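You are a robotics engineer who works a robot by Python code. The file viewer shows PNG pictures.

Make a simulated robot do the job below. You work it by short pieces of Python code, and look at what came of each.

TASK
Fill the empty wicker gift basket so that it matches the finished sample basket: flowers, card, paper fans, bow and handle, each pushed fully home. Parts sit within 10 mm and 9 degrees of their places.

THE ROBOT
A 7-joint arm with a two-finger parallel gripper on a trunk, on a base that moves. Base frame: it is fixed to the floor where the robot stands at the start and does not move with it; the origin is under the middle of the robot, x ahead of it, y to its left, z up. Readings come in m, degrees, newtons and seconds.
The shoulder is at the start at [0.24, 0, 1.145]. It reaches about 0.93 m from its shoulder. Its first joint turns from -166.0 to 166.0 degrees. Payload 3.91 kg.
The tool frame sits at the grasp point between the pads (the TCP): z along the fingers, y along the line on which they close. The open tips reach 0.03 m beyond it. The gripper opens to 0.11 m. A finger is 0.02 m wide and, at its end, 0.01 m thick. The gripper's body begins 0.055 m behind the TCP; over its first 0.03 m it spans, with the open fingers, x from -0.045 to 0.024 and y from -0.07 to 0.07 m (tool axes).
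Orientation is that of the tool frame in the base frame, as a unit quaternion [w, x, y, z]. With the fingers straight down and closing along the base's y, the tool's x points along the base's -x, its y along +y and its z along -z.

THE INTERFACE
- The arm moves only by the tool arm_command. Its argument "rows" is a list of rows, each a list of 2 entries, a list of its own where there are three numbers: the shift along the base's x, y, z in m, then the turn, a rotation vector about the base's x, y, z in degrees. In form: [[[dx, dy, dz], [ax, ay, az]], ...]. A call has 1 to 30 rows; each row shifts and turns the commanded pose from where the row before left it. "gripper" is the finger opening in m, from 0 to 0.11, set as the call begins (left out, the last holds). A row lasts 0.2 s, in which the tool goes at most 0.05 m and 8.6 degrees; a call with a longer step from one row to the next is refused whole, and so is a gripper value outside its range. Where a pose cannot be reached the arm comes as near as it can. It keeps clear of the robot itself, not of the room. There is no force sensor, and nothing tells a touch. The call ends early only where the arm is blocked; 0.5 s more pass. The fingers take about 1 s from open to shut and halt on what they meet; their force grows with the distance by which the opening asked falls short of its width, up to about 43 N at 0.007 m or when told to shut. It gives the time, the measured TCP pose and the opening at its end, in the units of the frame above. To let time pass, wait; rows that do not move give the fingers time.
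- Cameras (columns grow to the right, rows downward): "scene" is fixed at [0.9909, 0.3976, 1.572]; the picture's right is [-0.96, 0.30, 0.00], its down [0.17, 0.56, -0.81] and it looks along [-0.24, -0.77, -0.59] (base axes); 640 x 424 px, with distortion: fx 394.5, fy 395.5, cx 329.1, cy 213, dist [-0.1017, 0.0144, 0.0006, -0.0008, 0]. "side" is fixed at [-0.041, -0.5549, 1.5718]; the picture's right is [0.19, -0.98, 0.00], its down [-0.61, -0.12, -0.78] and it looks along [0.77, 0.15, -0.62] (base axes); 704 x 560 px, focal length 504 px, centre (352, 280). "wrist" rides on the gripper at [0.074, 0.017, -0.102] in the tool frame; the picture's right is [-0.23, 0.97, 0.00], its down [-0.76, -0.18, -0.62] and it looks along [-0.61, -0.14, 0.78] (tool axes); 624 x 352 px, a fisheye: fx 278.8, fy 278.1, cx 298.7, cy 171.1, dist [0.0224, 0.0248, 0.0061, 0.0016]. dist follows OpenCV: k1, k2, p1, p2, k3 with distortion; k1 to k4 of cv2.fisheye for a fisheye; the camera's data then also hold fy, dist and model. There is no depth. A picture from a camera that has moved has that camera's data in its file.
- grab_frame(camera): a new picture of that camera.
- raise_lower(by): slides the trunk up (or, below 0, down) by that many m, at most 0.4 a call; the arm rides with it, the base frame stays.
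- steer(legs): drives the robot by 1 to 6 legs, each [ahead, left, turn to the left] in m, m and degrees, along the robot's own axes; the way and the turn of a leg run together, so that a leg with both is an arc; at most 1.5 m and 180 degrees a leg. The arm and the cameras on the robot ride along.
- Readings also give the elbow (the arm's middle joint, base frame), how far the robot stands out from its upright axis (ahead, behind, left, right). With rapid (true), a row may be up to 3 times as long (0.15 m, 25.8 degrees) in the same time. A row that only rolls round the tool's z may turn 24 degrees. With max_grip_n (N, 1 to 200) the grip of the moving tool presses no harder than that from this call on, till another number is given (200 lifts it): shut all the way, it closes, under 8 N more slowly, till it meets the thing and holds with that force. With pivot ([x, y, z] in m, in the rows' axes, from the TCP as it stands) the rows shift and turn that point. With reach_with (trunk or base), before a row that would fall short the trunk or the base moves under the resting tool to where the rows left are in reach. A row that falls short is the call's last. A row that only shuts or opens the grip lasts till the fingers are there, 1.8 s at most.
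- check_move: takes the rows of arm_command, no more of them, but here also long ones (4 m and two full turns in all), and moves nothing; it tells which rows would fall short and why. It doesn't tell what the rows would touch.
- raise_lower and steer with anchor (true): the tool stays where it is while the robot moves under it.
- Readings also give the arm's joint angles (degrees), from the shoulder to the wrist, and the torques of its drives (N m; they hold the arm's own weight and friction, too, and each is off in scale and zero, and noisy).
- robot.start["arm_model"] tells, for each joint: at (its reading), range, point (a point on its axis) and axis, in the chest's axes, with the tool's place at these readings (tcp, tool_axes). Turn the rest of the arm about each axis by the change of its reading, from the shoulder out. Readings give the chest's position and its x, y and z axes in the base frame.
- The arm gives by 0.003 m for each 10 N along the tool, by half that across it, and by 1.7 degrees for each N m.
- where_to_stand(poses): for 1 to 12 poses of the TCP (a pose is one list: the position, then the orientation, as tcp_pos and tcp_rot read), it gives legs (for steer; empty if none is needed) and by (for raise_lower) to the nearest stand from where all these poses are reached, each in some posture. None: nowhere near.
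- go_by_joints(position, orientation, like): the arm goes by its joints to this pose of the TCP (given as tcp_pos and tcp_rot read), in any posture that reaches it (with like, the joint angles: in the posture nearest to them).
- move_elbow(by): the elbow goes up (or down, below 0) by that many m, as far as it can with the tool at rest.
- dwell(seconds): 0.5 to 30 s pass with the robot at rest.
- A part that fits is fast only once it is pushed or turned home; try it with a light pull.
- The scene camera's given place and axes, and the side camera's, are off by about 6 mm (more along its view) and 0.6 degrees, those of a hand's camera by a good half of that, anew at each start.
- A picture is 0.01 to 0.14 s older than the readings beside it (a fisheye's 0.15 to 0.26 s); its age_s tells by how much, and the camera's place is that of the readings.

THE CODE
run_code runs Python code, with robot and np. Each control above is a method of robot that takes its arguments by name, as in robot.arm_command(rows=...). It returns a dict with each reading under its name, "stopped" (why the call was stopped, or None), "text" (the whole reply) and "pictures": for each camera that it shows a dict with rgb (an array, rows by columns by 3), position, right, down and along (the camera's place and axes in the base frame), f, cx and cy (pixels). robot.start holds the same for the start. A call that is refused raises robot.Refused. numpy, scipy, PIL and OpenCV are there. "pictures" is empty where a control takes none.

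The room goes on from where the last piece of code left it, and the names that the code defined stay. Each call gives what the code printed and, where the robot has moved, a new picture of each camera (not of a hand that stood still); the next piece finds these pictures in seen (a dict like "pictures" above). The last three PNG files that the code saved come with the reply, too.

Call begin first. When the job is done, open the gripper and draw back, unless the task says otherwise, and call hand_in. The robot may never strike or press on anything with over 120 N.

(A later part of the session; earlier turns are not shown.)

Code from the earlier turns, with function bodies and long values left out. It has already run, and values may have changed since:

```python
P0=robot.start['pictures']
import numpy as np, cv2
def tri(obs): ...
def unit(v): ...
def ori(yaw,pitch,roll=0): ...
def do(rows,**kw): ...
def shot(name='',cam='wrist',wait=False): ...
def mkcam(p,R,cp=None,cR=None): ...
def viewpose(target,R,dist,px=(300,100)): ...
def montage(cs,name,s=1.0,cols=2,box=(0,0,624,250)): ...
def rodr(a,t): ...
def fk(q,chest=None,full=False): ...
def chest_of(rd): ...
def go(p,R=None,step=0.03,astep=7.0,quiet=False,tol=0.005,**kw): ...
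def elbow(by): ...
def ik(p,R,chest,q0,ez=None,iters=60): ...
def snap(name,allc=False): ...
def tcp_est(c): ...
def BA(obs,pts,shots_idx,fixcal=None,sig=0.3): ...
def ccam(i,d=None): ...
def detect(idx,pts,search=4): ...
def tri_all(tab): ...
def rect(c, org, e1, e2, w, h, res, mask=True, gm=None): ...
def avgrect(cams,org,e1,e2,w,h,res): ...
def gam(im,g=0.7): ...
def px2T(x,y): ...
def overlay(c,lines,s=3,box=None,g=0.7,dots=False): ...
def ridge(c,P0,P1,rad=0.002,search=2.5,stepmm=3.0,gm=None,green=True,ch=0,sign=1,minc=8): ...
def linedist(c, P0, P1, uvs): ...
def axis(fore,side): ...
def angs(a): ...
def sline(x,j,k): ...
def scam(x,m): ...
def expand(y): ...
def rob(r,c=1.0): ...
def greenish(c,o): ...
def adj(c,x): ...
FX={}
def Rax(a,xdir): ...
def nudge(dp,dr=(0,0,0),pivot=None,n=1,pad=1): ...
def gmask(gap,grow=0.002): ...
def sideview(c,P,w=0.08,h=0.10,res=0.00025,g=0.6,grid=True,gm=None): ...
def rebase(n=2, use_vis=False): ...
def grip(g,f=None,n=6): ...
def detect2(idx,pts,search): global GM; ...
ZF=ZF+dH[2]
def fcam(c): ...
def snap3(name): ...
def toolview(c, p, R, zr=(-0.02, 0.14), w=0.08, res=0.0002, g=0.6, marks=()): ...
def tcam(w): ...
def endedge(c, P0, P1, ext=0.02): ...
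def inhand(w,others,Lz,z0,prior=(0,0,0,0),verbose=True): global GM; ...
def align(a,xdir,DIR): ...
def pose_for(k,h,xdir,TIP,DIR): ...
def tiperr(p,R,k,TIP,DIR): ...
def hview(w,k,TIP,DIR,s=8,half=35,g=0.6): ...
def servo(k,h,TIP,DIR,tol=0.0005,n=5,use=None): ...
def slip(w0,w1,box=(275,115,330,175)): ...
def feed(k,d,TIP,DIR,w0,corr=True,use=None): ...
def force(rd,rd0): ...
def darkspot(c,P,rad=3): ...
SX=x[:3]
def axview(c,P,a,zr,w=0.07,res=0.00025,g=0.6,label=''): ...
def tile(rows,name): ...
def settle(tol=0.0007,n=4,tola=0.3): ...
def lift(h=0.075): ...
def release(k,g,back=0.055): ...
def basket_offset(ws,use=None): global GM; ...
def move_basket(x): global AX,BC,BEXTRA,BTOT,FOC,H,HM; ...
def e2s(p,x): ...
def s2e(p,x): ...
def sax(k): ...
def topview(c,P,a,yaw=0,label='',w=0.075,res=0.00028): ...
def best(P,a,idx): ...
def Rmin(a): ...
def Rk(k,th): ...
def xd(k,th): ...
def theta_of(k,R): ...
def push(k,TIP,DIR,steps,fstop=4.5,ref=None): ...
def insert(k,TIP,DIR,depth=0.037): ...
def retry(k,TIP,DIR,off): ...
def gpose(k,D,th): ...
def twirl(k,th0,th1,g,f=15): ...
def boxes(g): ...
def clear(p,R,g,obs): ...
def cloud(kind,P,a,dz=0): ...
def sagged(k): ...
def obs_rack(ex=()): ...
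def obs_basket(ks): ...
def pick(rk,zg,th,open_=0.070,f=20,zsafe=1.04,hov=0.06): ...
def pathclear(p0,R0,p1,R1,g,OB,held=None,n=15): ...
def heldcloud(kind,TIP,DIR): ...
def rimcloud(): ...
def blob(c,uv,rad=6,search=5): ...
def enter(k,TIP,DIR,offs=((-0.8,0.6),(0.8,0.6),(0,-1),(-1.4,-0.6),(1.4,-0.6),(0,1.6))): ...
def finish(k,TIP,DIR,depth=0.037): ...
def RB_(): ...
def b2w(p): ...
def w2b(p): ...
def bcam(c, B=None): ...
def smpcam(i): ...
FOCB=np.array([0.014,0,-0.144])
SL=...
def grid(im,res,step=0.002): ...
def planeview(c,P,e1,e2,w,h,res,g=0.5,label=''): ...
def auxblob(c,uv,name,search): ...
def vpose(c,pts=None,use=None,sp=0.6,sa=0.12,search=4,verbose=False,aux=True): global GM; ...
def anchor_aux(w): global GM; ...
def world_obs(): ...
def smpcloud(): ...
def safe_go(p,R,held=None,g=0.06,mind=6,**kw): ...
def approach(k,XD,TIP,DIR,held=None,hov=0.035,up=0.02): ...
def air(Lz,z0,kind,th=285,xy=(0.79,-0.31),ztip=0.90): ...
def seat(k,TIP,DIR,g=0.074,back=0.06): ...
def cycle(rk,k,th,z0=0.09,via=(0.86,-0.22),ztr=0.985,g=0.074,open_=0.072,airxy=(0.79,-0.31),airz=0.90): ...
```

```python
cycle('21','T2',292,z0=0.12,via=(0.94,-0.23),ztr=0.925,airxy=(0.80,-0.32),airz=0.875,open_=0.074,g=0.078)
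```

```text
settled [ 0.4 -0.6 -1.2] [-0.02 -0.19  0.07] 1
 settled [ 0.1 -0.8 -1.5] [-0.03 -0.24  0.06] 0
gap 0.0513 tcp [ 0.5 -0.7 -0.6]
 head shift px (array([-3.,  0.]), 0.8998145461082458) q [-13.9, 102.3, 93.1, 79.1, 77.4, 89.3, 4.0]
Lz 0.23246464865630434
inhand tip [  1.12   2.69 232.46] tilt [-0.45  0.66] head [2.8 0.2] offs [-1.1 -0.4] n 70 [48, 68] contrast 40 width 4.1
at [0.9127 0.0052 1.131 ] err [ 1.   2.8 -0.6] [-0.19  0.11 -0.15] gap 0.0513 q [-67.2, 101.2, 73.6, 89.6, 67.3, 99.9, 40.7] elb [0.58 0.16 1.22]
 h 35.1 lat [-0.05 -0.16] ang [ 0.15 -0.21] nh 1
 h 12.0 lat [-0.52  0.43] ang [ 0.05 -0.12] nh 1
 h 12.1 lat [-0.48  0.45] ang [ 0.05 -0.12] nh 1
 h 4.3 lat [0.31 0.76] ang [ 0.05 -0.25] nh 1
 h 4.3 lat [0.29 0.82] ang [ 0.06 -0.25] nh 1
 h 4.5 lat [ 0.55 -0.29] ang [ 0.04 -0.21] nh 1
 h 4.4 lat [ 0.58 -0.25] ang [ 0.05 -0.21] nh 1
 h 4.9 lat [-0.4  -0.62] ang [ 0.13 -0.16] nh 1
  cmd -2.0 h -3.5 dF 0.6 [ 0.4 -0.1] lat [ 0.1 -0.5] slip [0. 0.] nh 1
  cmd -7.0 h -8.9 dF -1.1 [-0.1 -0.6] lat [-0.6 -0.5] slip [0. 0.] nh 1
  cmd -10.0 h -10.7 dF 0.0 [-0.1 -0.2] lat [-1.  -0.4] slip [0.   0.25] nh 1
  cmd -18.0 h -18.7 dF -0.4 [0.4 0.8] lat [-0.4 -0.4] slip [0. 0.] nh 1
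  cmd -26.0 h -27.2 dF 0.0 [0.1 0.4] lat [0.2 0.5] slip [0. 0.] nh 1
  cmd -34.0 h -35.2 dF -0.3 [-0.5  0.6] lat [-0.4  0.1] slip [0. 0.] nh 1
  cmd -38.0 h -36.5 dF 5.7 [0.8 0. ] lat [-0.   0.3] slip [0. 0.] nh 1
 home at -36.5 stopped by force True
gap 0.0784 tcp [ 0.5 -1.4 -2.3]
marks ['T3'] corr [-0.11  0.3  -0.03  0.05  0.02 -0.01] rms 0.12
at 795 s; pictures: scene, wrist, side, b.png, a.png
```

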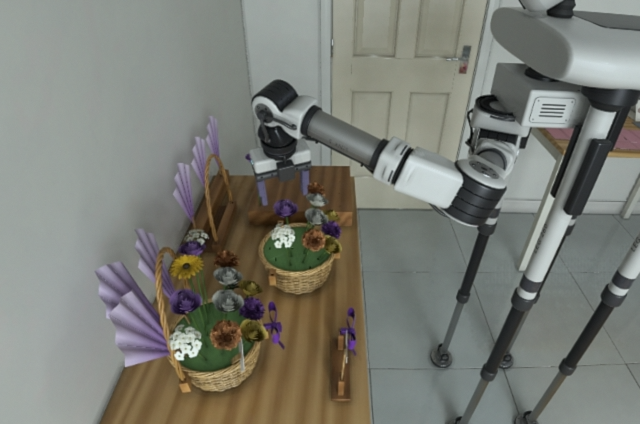

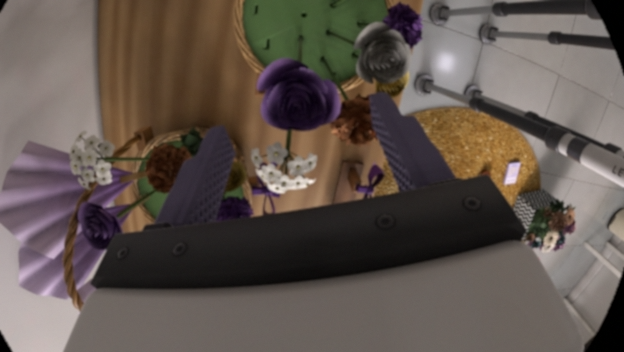

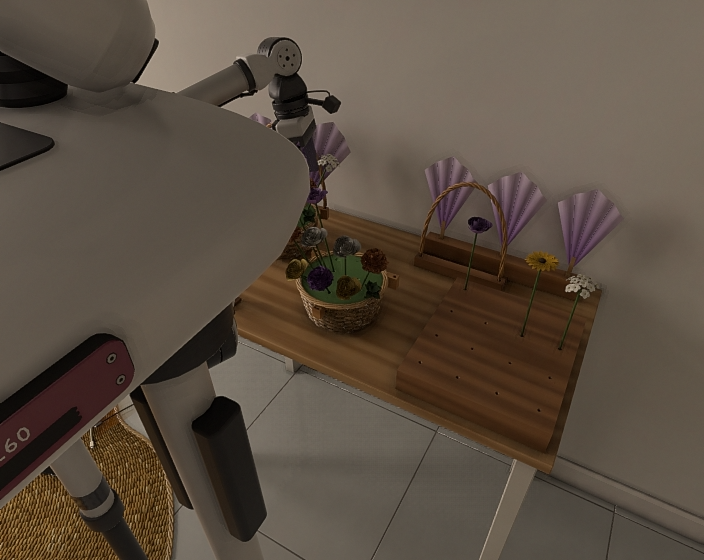

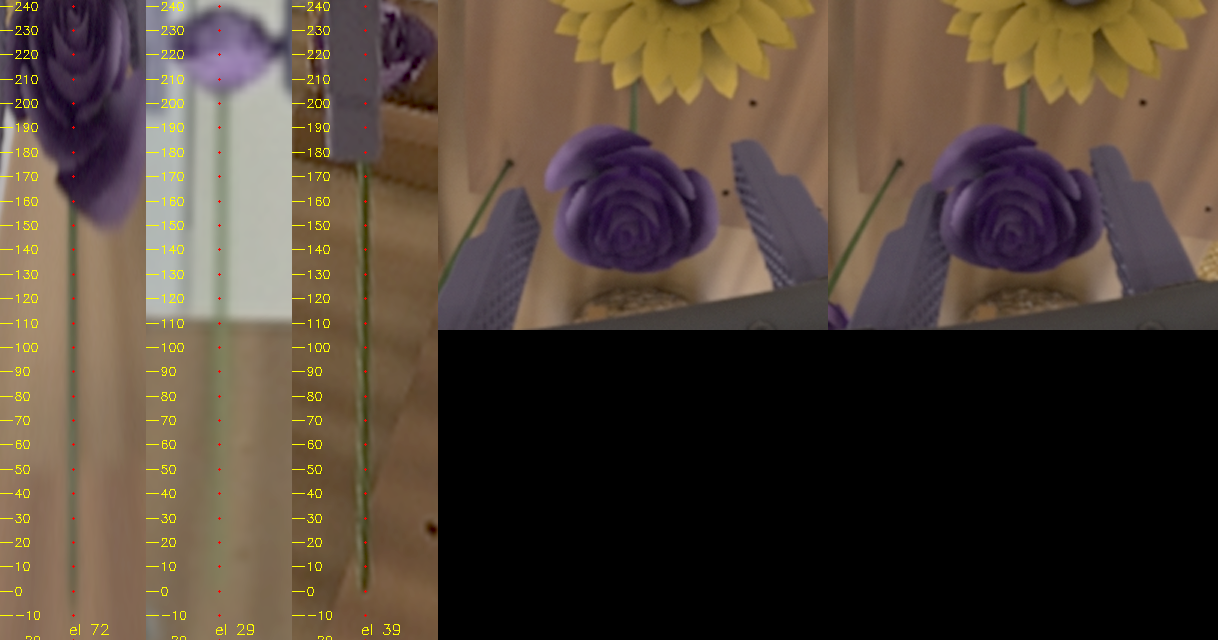

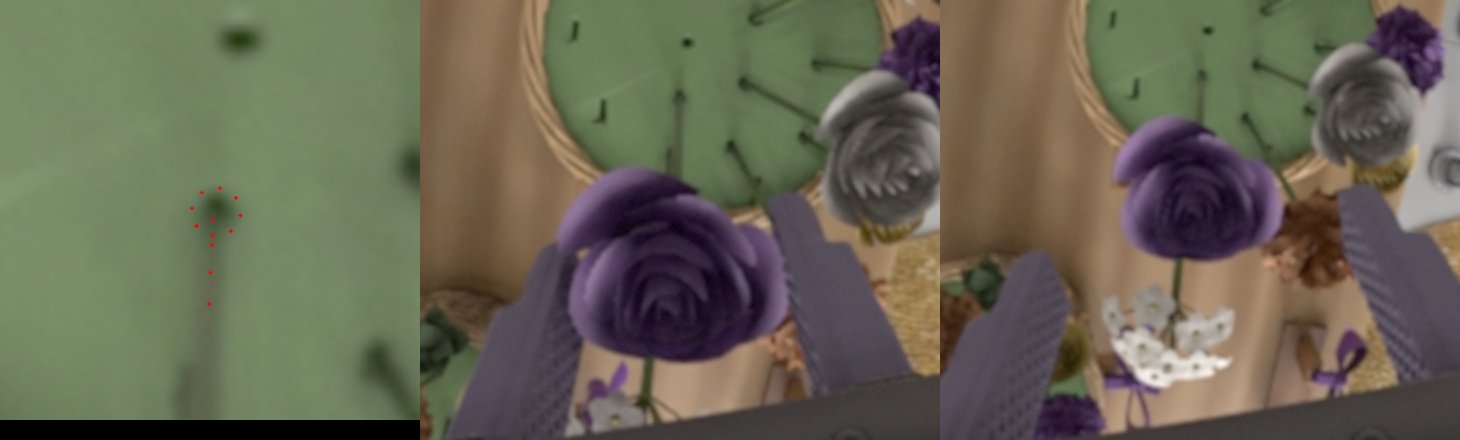

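```python
cycle('22','T3',285,z0=0.13,via=(0.94,-0.23),ztr=0.92,airxy=(0.80,-0.32),airz=0.865,open_=0.076,g=0.080)
```

```text
settled [ 0.5 -0.6  1.5] [ 0.07  0.11 -0.17] 1
 settled [-0.5 -0.4  0.3] [ 0.07  0.13 -0.17] 1
gap 0.0611 tcp [-0.5  0.2  0.9]
 head shift px (array([ 1.25, -1.25]), 0.9967419505119324) q [-1.6, 103.4, 94.5, 67.2, 75.8, 91.2, 10.8]
Lz 0.2511482547670111
inhand tip [ -0.21   1.92 251.15] tilt [0.27 0.35] head [-1.3  0.5] offs [-1.5  0.3] n 76 [53, 74] contrast 43 width 4.1
at [ 0.9138 -0.0888  1.1585] err [-0.8 -0.   1.6] [0.09 0.16 0.11] gap 0.0611 q [-56.6, 108.3, 74.8, 94.0, 70.5, 103.3, 33.5] elb [0.63 0.12 1.27]
 h 35.7 lat [-0.69  1.37] ang [0.11 0.13] nh 1
 h 12.4 lat [ 0.4  -0.59] ang [0.08 0.12] nh 1
 h 12.4 lat [ 0.39 -0.65] ang [0.08 0.12] nh 1
 h 5.1 lat [-0.66  0.11] ang [0.06 0.1 ] nh 1
 h 4.6 lat [0.27 0.32] ang [0.09 0.08] nh 1
  cmd -2.0 h -2.7 dF -0.3 [-0.5 -1.1] lat [0.6 0.2] slip [0. 0.] nh 1
  cmd -7.0 h -5.9 dF 1.0 [0.2 0.1] lat [0.7 0.3] slip [0. 0.] nh 1
  cmd -10.0 h -9.2 dF -0.8 [-0.  -0.4] lat [0.6 0.2] slip [0. 0.] nh 1
  cmd -18.0 h -17.0 dF 0.6 [-0.3  0.7] lat [0.9 0.3] slip [0. 0.] nh 1
  cmd -26.0 h -26.4 dF -0.7 [-0.3 -0.1] lat [-1.1  0.1] slip [0. 0.] nh 1
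  cmd -34.0 h -34.7 dF 0.0 [0.7 0.1] lat [-0.9 -0.5] slip [0. 0.] nh 1
  cmd -38.0 h -37.3 dF 3.2 [ 0.1 -0.2] lat [ 0.2 -0.5] slip [0. 0.] nh 1
  cmd -39.5 h -37.3 dF 4.8 [ 0.4 -0.2] lat [ 0.3 -0.5] slip [0. 0.] nh 1
 home at -37.3 stopped by force True
  cmd -38.8 h -36.7 dF 4.9 [0.  0.4] lat [ 0.3 -0.5] slip [0. 0.] nh 1
gap 0.0802 tcp [-1.4 -0.6 -2.2]
marks ['T4'] corr [-0.05  0.15  0.02  0.03  0.01 -0.  ] rms 0.06
at 843 s; pictures: scene, wrist, side, b.png, a.png
```

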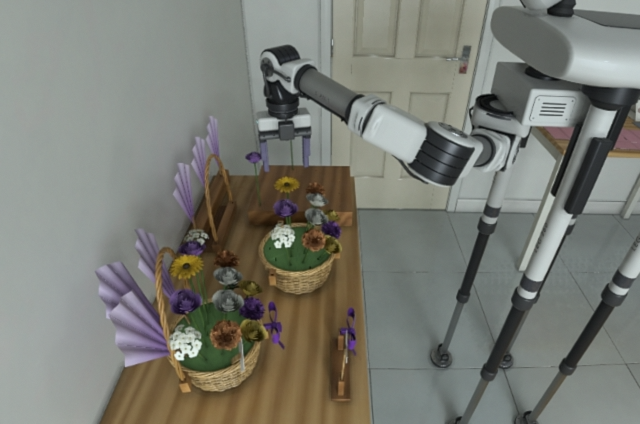

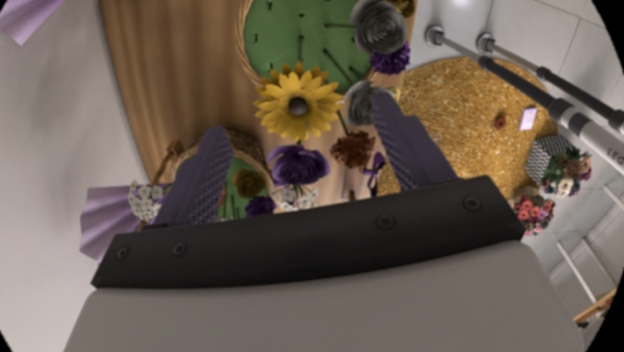

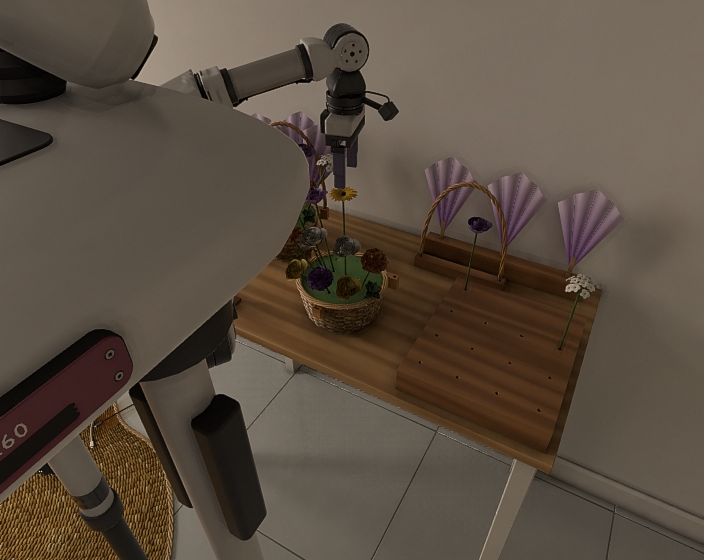

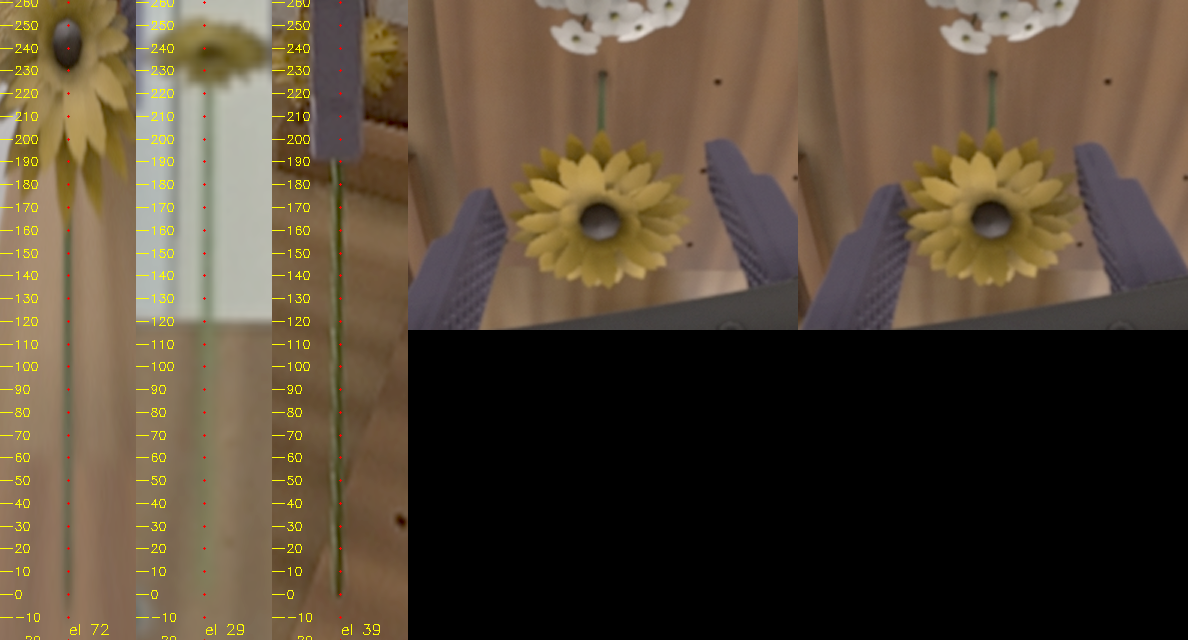

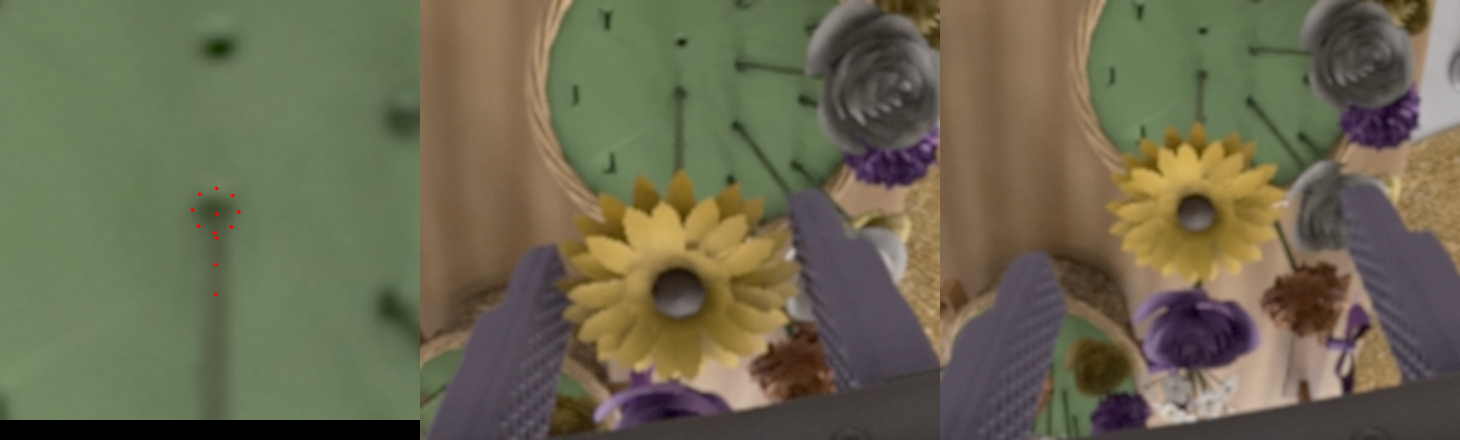

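```python
cycle('30','T4',292,z0=0.12,via=(0.94,-0.25),ztr=0.92,airxy=(0.80,-0.32),airz=0.875,open_=0.074,g=0.078)
```

```text
settled [0.  1.4 1. ] [ 0.03 -0.17 -0.12] 1
 settled [-0.4  0.4  0.3] [ 0.05 -0.16 -0.03] 1
gap 0.0514 tcp [-0.5  0.1  0.7]
 head shift px (array([-3.75,  0.  ]), 0.9235007762908936) q [-14.9, 100.2, 93.8, 62.7, 79.3, 91.3, 21.3]
Lz 0.23417607702260168
inhand tip [  0.27   3.8  234.18] tilt [-0.83  1.  ] head [3.4 0.1] offs [-0.5 -0.6] n 72 [41, 67] contrast 36 width 4.0
at [ 0.9137 -0.1705  1.134 ] err [ 0.3  1.8 -0.5] [-0.3   0.05  0.24] gap 0.0514 q [-45.0, 113.8, 82.5, 97.3, 73.3, 102.7, 15.1] elb [0.67 0.06 1.3 ]
marks ['T5'] corr [-0.24  0.29  0.1   0.06  0.04  0.  ] rms 0.15
 aux {'AR': [-0.6, -1.7]}
 h 35.2 lat [-1.32 -0.25] ang [ 0.08 -0.13] nh 2
 h 12.9 lat [0.3  2.94] ang [ 0.13 -0.17] nh 2
 h 11.7 lat [-0.64 -0.87] ang [ 0.13 -0.17] nh 2
 h 11.7 lat [-0.59 -0.84] ang [ 0.14 -0.18] nh 3
 h 4.4 lat [-0.09 -0.53] ang [ 0.08 -0.17] nh 3
 h 4.4 lat [-0.07 -0.57] ang [ 0.07 -0.17] nh 3
 h 4.3 lat [-0.06 -0.6 ] ang [ 0.07 -0.19] nh 2
 h 6.7 lat [ 1.02 -0.06] ang [ 0.02 -0.21] nh 2
 h 4.2 lat [0.68 0.82] ang [ 0.09 -0.21] nh 2
  cmd -2.0 h -2.2 dF -0.6 [-0.4 -0.7] lat [0.5 0.9] slip [0. 0.] nh 2
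  cmd -7.0 h -7.0 dF 0.5 [0.8 2. ] lat [0.3 0.2] slip [ 0.   -0.25] nh 2
  cmd -10.0 h -10.0 dF 2.3 [-1.2  1.2] lat [0.6 0.3] slip [-0.25 -0.25] nh 2
  cmd -18.0 h -18.5 dF -1.8 [ 0.8 -2. ] lat [0.5 0.3] slip [ 0.   -0.25] nh 2
  cmd -26.0 h -25.5 dF -1.2 [-0.8 -0.2] lat [0.8 0.6] slip [ 0.   -0.25] nh 2
  cmd -34.0 h -34.7 dF -0.9 [-0.3  0.6] lat [-0.3 -0. ] slip [ 0.   -0.25] nh 2
  cmd -38.0 h -37.2 dF 6.1 [ 1.3 -0.9] lat [0.  0.2] slip [ 0.   -0.25] nh 2
 home at -37.2 stopped by force True
gap 0.0785 tcp [-0.3  0.3 -1.7]
marks ['T5', 'AR', 'SL'] corr [-0.67  0.15  0.08  0.02  0.12 -0.01] rms 0.27
at 893 s; pictures: scene, wrist, side, b.png, a.png
```

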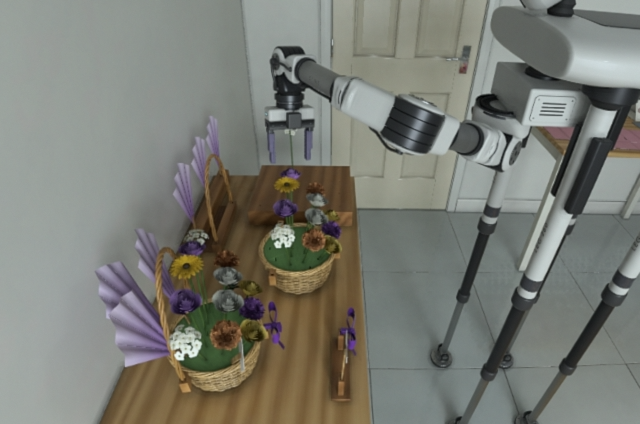

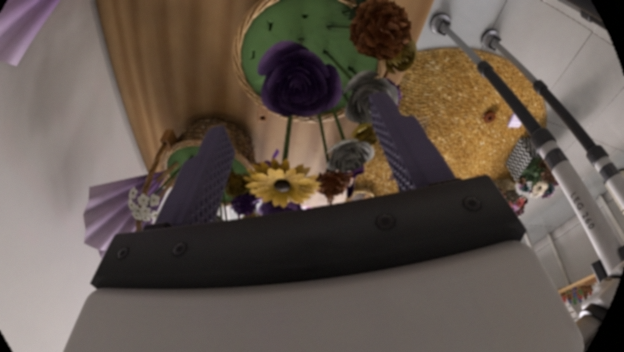

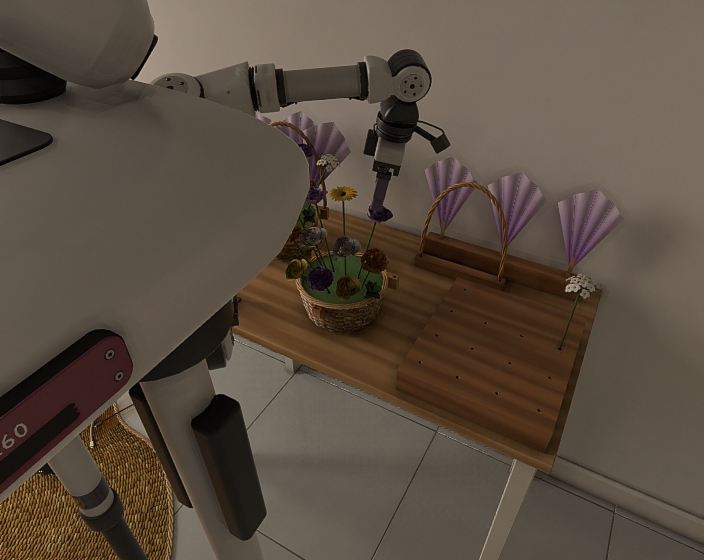

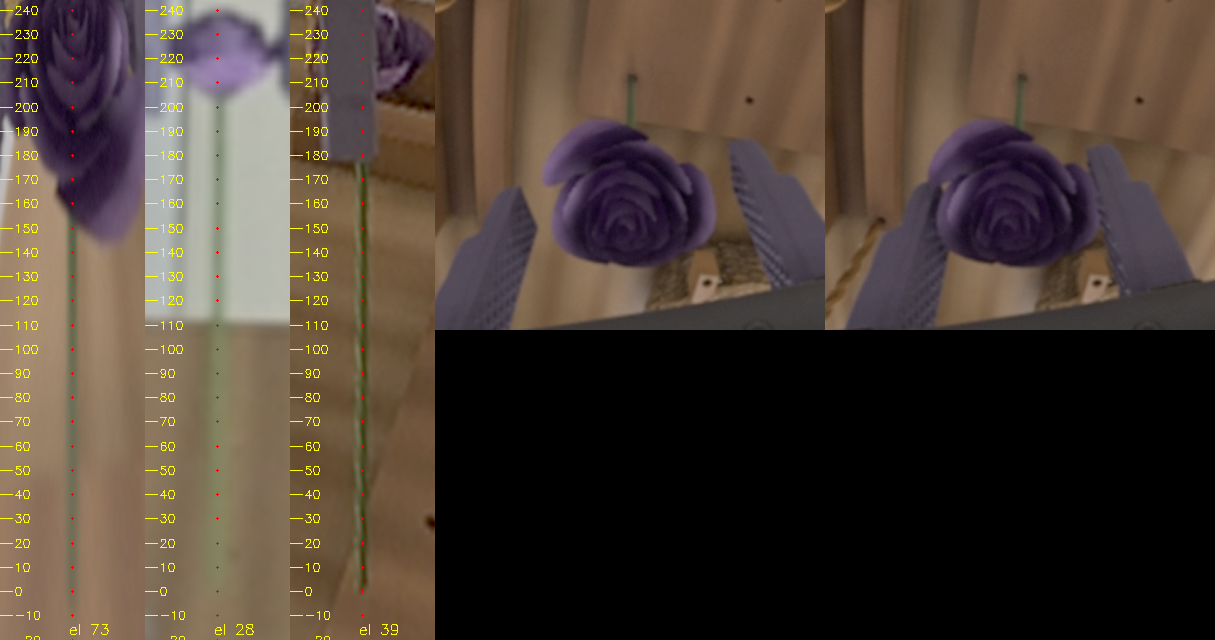

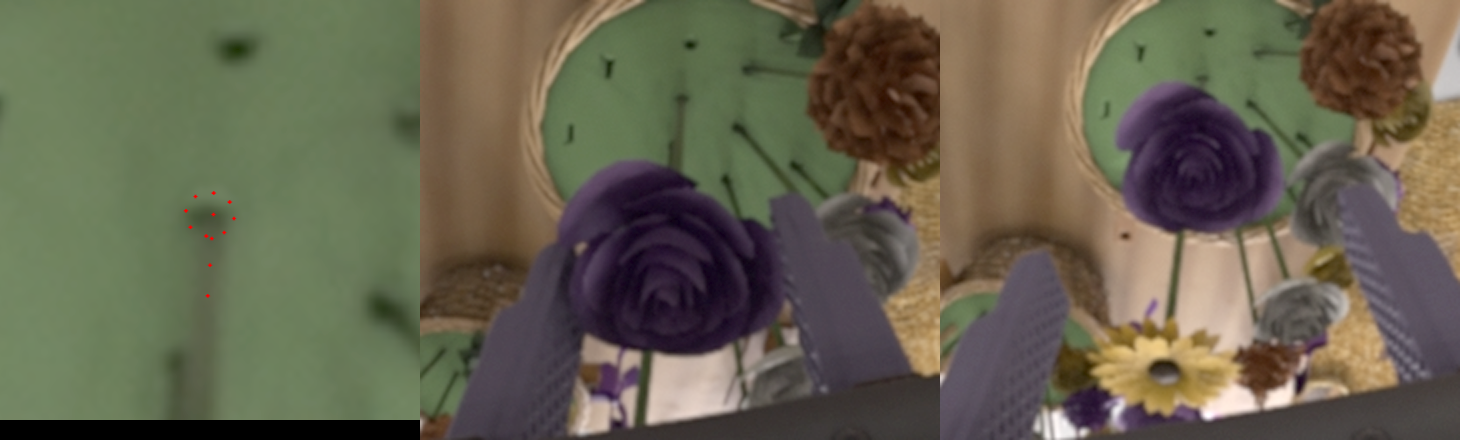

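```python
cycle('23','T5',298,z0=0.12,via=(0.93,-0.27),ztr=0.92,airxy=(0.80,-0.32),airz=0.88,open_=0.074,g=0.074)
```

```text
settled [-0.6 -0.  -1.2] [ 0.24  0.11 -0.05] 0
 settled [ 0.2  0.9 -1.2] [ 0.23  0.14 -0.07] 0
gap 0.0501 tcp [-0.1  1.1 -0.2]
 head shift px (array([-1.25,  0.5 ]), 0.9671444296836853) q [11.5, 99.4, 98.3, 52.8, 77.5, 89.5, -0.7]
Lz 0.2137597170808334
inhand tip [  2.     1.96 213.76] tilt [0.84 0.56] head [-0.9  0.1] offs [-1.1 -0.1] n 58 [48, 61] contrast 45 width 3.9
at [ 0.9149 -0.2499  1.0974] err [-1.6  0.2 -0.9] [ 0.42  0.07 -0.06] gap 0.0497 q [-27.1, 115.3, 93.9, 93.0, 76.2, 107.4, 0.2] elb [ 0.72 -0.03  1.3 ]
marks ['T5'] corr [-0.55  0.19  0.17  0.04  0.09  0.04] rms 0.22
 aux {}
 h 34.1 lat [-1.4   0.31] ang [-0.29  0.3 ] nh 0
 h 11.3 lat [0.93 1.78] ang [-0.02 -0.17] nh 0
 h 11.3 lat [-0.09 -1.73] ang [-0.13 -0.15] nh 0
 h 11.3 lat [-0.1  -1.63] ang [-0.13 -0.15] nh 0
 h 5.0 lat [ 0.43 -1.02] ang [-0.04 -0.1 ] nh 0
 h 5.7 lat [-0.5  -0.07] ang [-0.03 -0.13] nh 0
 h 5.7 lat [-0.51 -0.03] ang [-0.04 -0.12] nh 0
 h 5.7 lat [-0.52 -0.02] ang [-0.04 -0.12] nh 0
 h 4.8 lat [ 1.31 -1.3 ] ang [-0.04 -0.2 ] nh 0
  cmd -2.0 h -1.9 dF -0.0 [0.2 0.2] lat [-0. -1.] slip [0. 0.] nh 0
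  cmd -7.0 h -7.9 dF -0.3 [0.8 0.3] lat [ 0.1 -0.9] slip [0. 0.] nh 0
  cmd -10.0 h -9.9 dF 0.8 [-0.1  1.5] lat [ 0.1 -0.5] slip [0. 0.] nh 0
  cmd -18.0 h -17.1 dF 0.7 [-0.2  1. ] lat [1.7 0.3] slip [ 0.   -0.25] nh 1
  cmd -26.0 h -26.9 dF -0.9 [-2.3  0.2] lat [1.5 0.5] slip [ 0.   -0.25] nh 1
  cmd -34.0 h -33.3 dF 1.4 [ 1.  -0.5] lat [0.2 0.8] slip [0.25 0.  ] nh 1
  cmd -38.0 h -37.2 dF -0.1 [ 0.  -0.3] lat [-0.6  0.1] slip [0.25 0.  ] nh 0
  cmd -39.5 h -37.6 dF 2.5 [ 0.6 -1. ] lat [-1.   0.2] slip [0.5 0. ] nh 0
  cmd -40.7 h -37.3 dF 5.3 [ 0.5 -0.4] lat [0.  0.9] slip [0.5  0.25] nh 1
 home at -37.3 stopped by force True
  cmd -38.8 h -37.5 dF 0.8 [ 0.8 -1.3] lat [-0.1  0.9] slip [0.25 0.25] nh 1
gap 0.0738 tcp [-0.2  1.4 -1.6]
marks ['SL'] corr [ 0.02  0.13  0.18  0.05 -0.01 -0.  ] rms 0.33
at 946 s; pictures: scene, wrist, side, b.png, a.png
```

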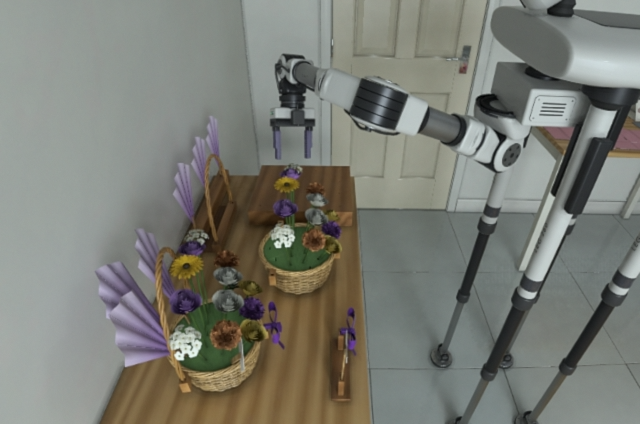

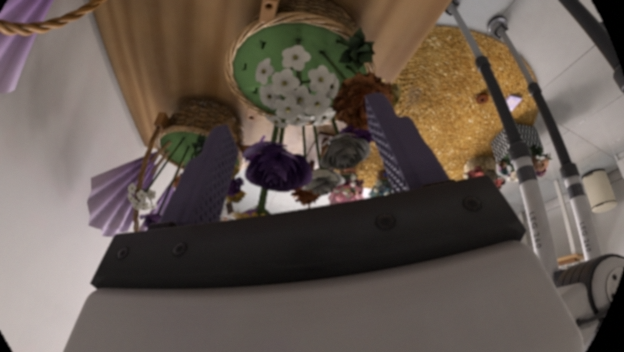

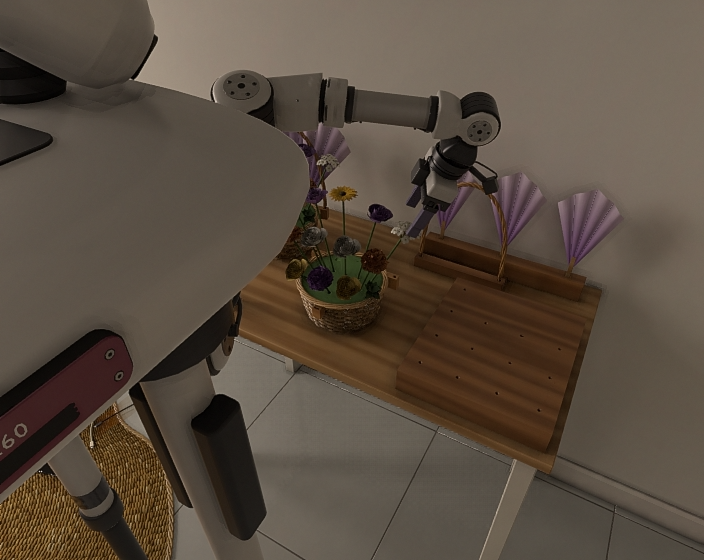

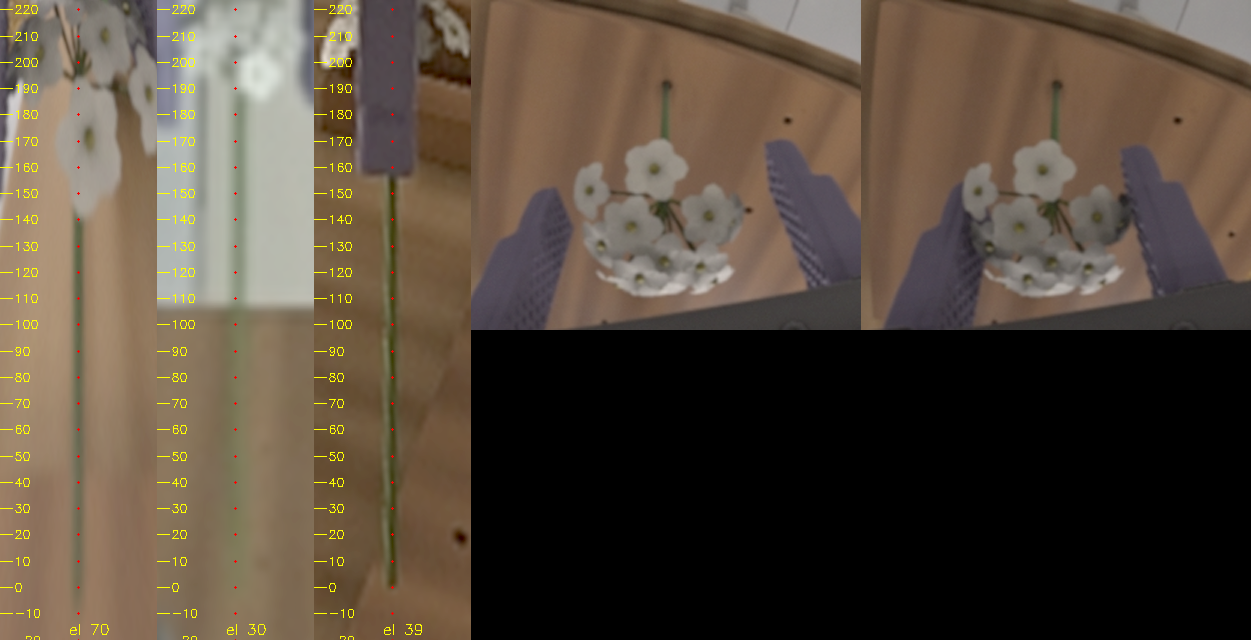

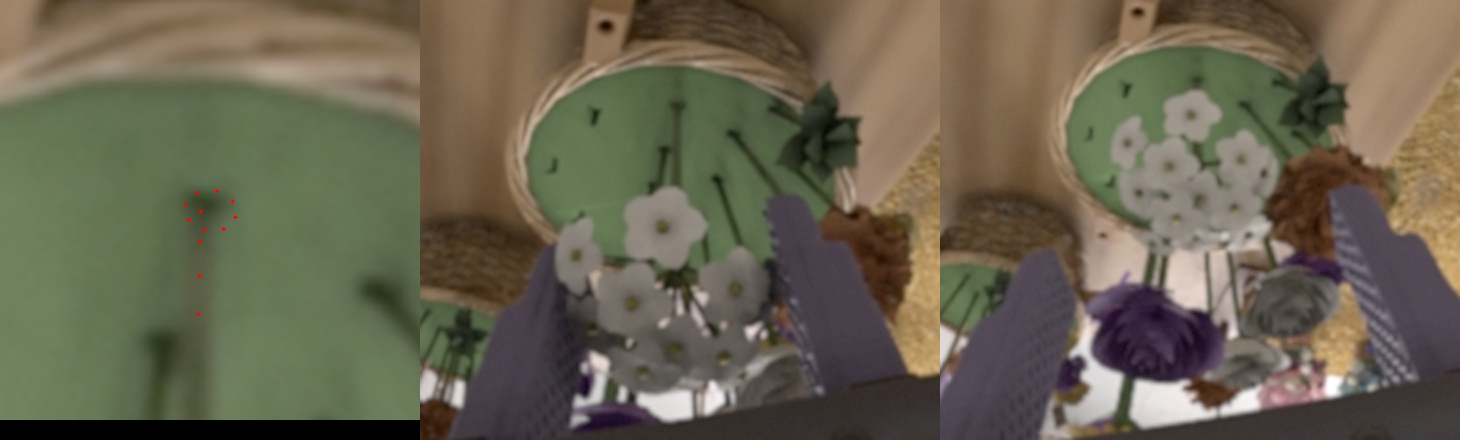

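```python
safe_go([0.85,-0.24,1.15],ori(0,90,70),None,0.08)
safe_go([0.76,0.0,1.13],ori(0,85,80),None,0.08,gripper=0.11)
cs=[]
go([0.78,0.16,1.06],ori(0,90,90),tol=0.007); cs.append(snap('card'))
go([0.785,0.235,1.005],ori(0,90,90),tol=0.007); cs.append(snap('card',True))
go([0.785,0.25,1.02],ori(0,90,170),tol=0.007); cs.append(snap('card'))
go([0.76,0.25,1.02],ori(0,110,170),tol=0.007); cs.append(snap('card'))
montage(cs,'a.png',2,cols=2,box=(100,0,500,230))
```

```text
at [0.7801 0.1609 1.0593] err [ 0.1  0.9 -0.7] [-0.07 -0.09 -0.36] gap 0.1099 q [-93.8, 97.3, 78.2, 105.7, 79.6, 99.1, 77.6] elb [0.42 0.21 1.2 ]
at [0.7857 0.2385 1.0059] err [0.7 3.5 0.9] [-0.07 -0.09 -0.11] gap 0.1099 q [-93.6, 93.4, 83.9, 95.1, 86.0, 95.6, 89.1] elb [0.43 0.21 1.17]
at [0.7849 0.2516 1.0198] err [-0.1  1.6 -0.2] [ 0.    0.   -0.35] gap 0.1099 q [-93.2, 93.5, 82.0, 92.3, 86.1, 97.8, 171.5] elb [0.43 0.21 1.17]
at [0.7596 0.2524 1.0213] err [-0.4  2.4  1.3] [-0.3   0.13 -0.2 ] gap 0.1099 q [-86.6, 98.6, 89.8, 84.9, 82.0, 110.9, 172.7] elb [0.47 0.2  1.2 ]
at 960 s; pictures: scene, wrist, side, a.png
```

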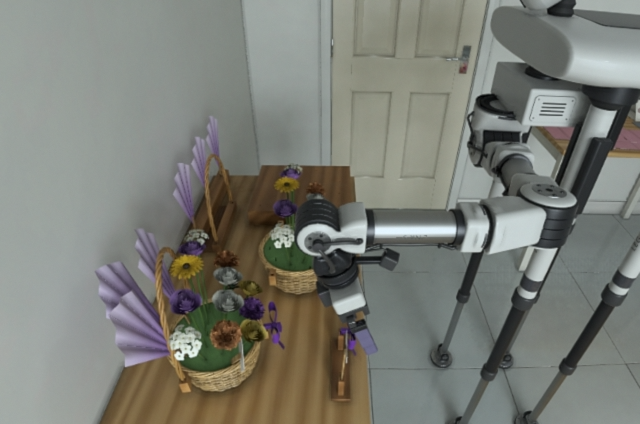

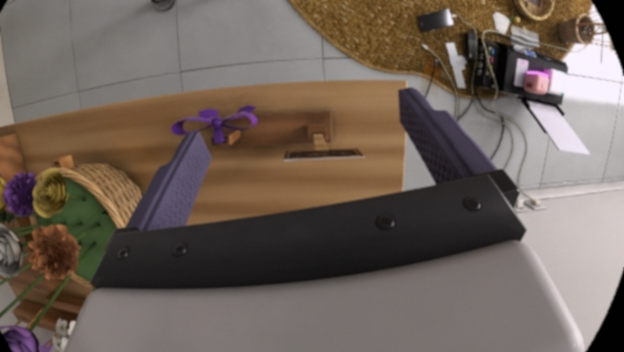

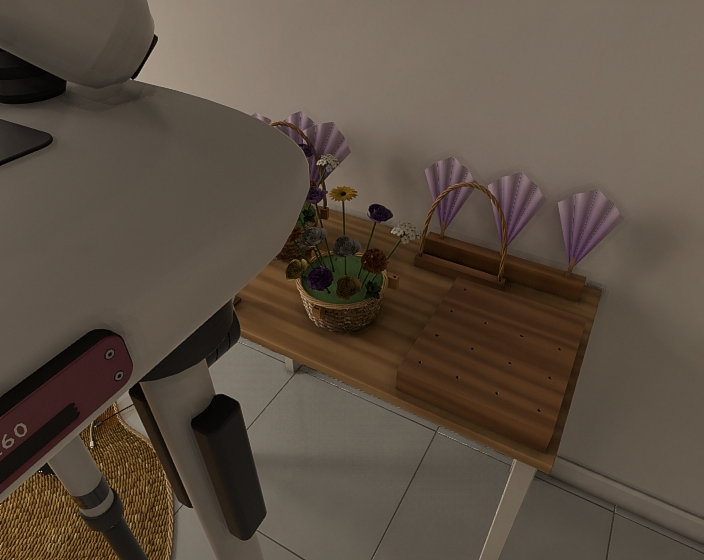

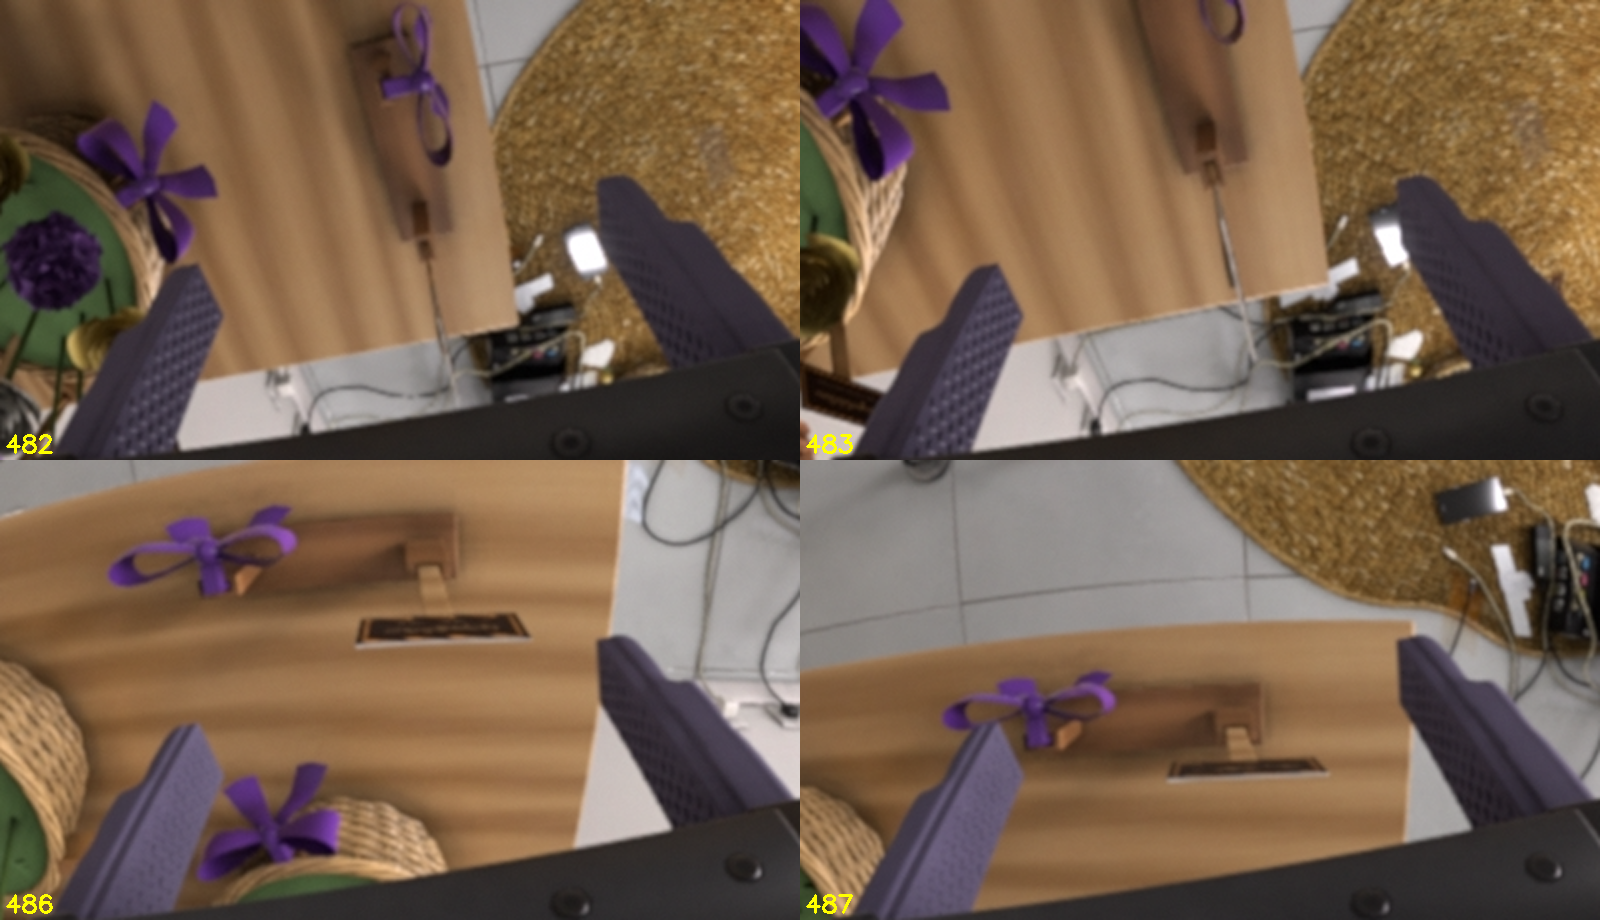

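```python
go([0.77,0.22,1.06],ori(0,90,120),tol=0.007)
def U(x,y,s=2,x0=100,y0=0): return np.array([(x+.5)/s-.5+x0,(y+.5)/s-.5+y0])
pts={'TR':[(486,U(356,186)),(487,U(368,320)),(20,U(508,211,2.2,0)),(21,U(329,306,2.2,0))],
'TL':[(486,U(531,179)),(487,U(529,314)),(20,U(371,250,2.2,0)),(21,U(271,344,2.2,0)),(483,U(453,362))],
'BR':[(486,U(361,160)),(20,U(531,272,2.2,0)),(21,U(377,328,2.2,0))],'BL':[(486,U(517,153)),(21,U(318,362,2.2,0))],
'foot':[(486,U(429.5,106.5)),(487,U(437,268.5)),(482,U(426,252)),(483,U(412,172)),(20,U(548,431,2.2,0))]}
CD={}
for k,o in pts.items(): CD[k],r_=tri([(ccam(i),uv) for i,uv in o]); print(k,CD[k],np.round(r_,1))
def pv(c,P,e1,e2,w,h,res,label='',g=0.55,step=0.01):
    im,ok=rect(c,P,e1,e2,w,h,res); im=grid(gam(im,g),res,step); cv2.putText(im,label,(3,14),0,0.5,(255,255,255),1); return im
P=np.array([0.785,0.27,0.90])
r1_=[pv(ccam(i),P,[0,-1,0],[0,0,-1],0.08,0.16,0.00025,str(i)) for i in (20,21)]
r1_+=[pv(c,P,[1,0,0],[0,0,-1],0.05,0.16,0.00025,'side') for c in (ccam(482),ccam(483),{**FX['scene'],'rgb':P0['scene']['rgb']})]
tile([r1_],'a.png')
a=unit(SL['CD']-FOCB); n=unit(np.array([1,0,0])-a*a[0]); wv=np.cross(a,n); print(a,n,wv)
P=SL['CD']+a*0.05
r2_=[pv(smpcam(i),P,-wv,-a,0.08,0.13,0.00025,str(i)) for i in (19,20,21,13)]
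r3_=[pv(c,P,n,-a,0.05,0.13,0.00025,'side') for c in (smpcam(14),bcam({**FX['scene'],'rgb':P0['scene']['rgb']},(np.array([SX[0],SX[1],ZF]),SX[2])))]
tile([r2_+r3_[1:]],'b.png')
```

```text
at [0.7698 0.22   1.0612] err [-0.2  0.   1.2] [-0.07  0.09 -0.29] gap 0.1099 q [-96.7, 105.9, 86.2, 98.2, 73.7, 91.4, 118.7] elb [0.41 0.19 1.25]
TR [0.7795 0.2392 0.9557] [ 0.4 -0.4 -0.4 -0.3 -0.6 -0.2  0.7 -0.9]
TL [0.7792 0.2957 0.9567] [ 1.  -0.1 -0.2 -0.6 -0.9 -0.6 -1.3  0.2 -1.4 -2.1]
BR [0.7797 0.2393 0.9295] [ 0.6 -0.6  0.5 -0.5  0.1 -0.3]
BL [0.7809 0.296  0.9268] [-0.1  0.3 -0.1  0.4]
foot [0.7849 0.2679 0.8396] [ 0.2  0.6 -0.4  0.3  0.3 -0.9  0.1 -0.4 -1.2  0.2]
[-0.2931  0.4393  0.8492] [0.9561 0.1347 0.2603] [ 0.      0.8882 -0.4595]
at 962 s; pictures: scene, wrist, side, a.png, b.png
```

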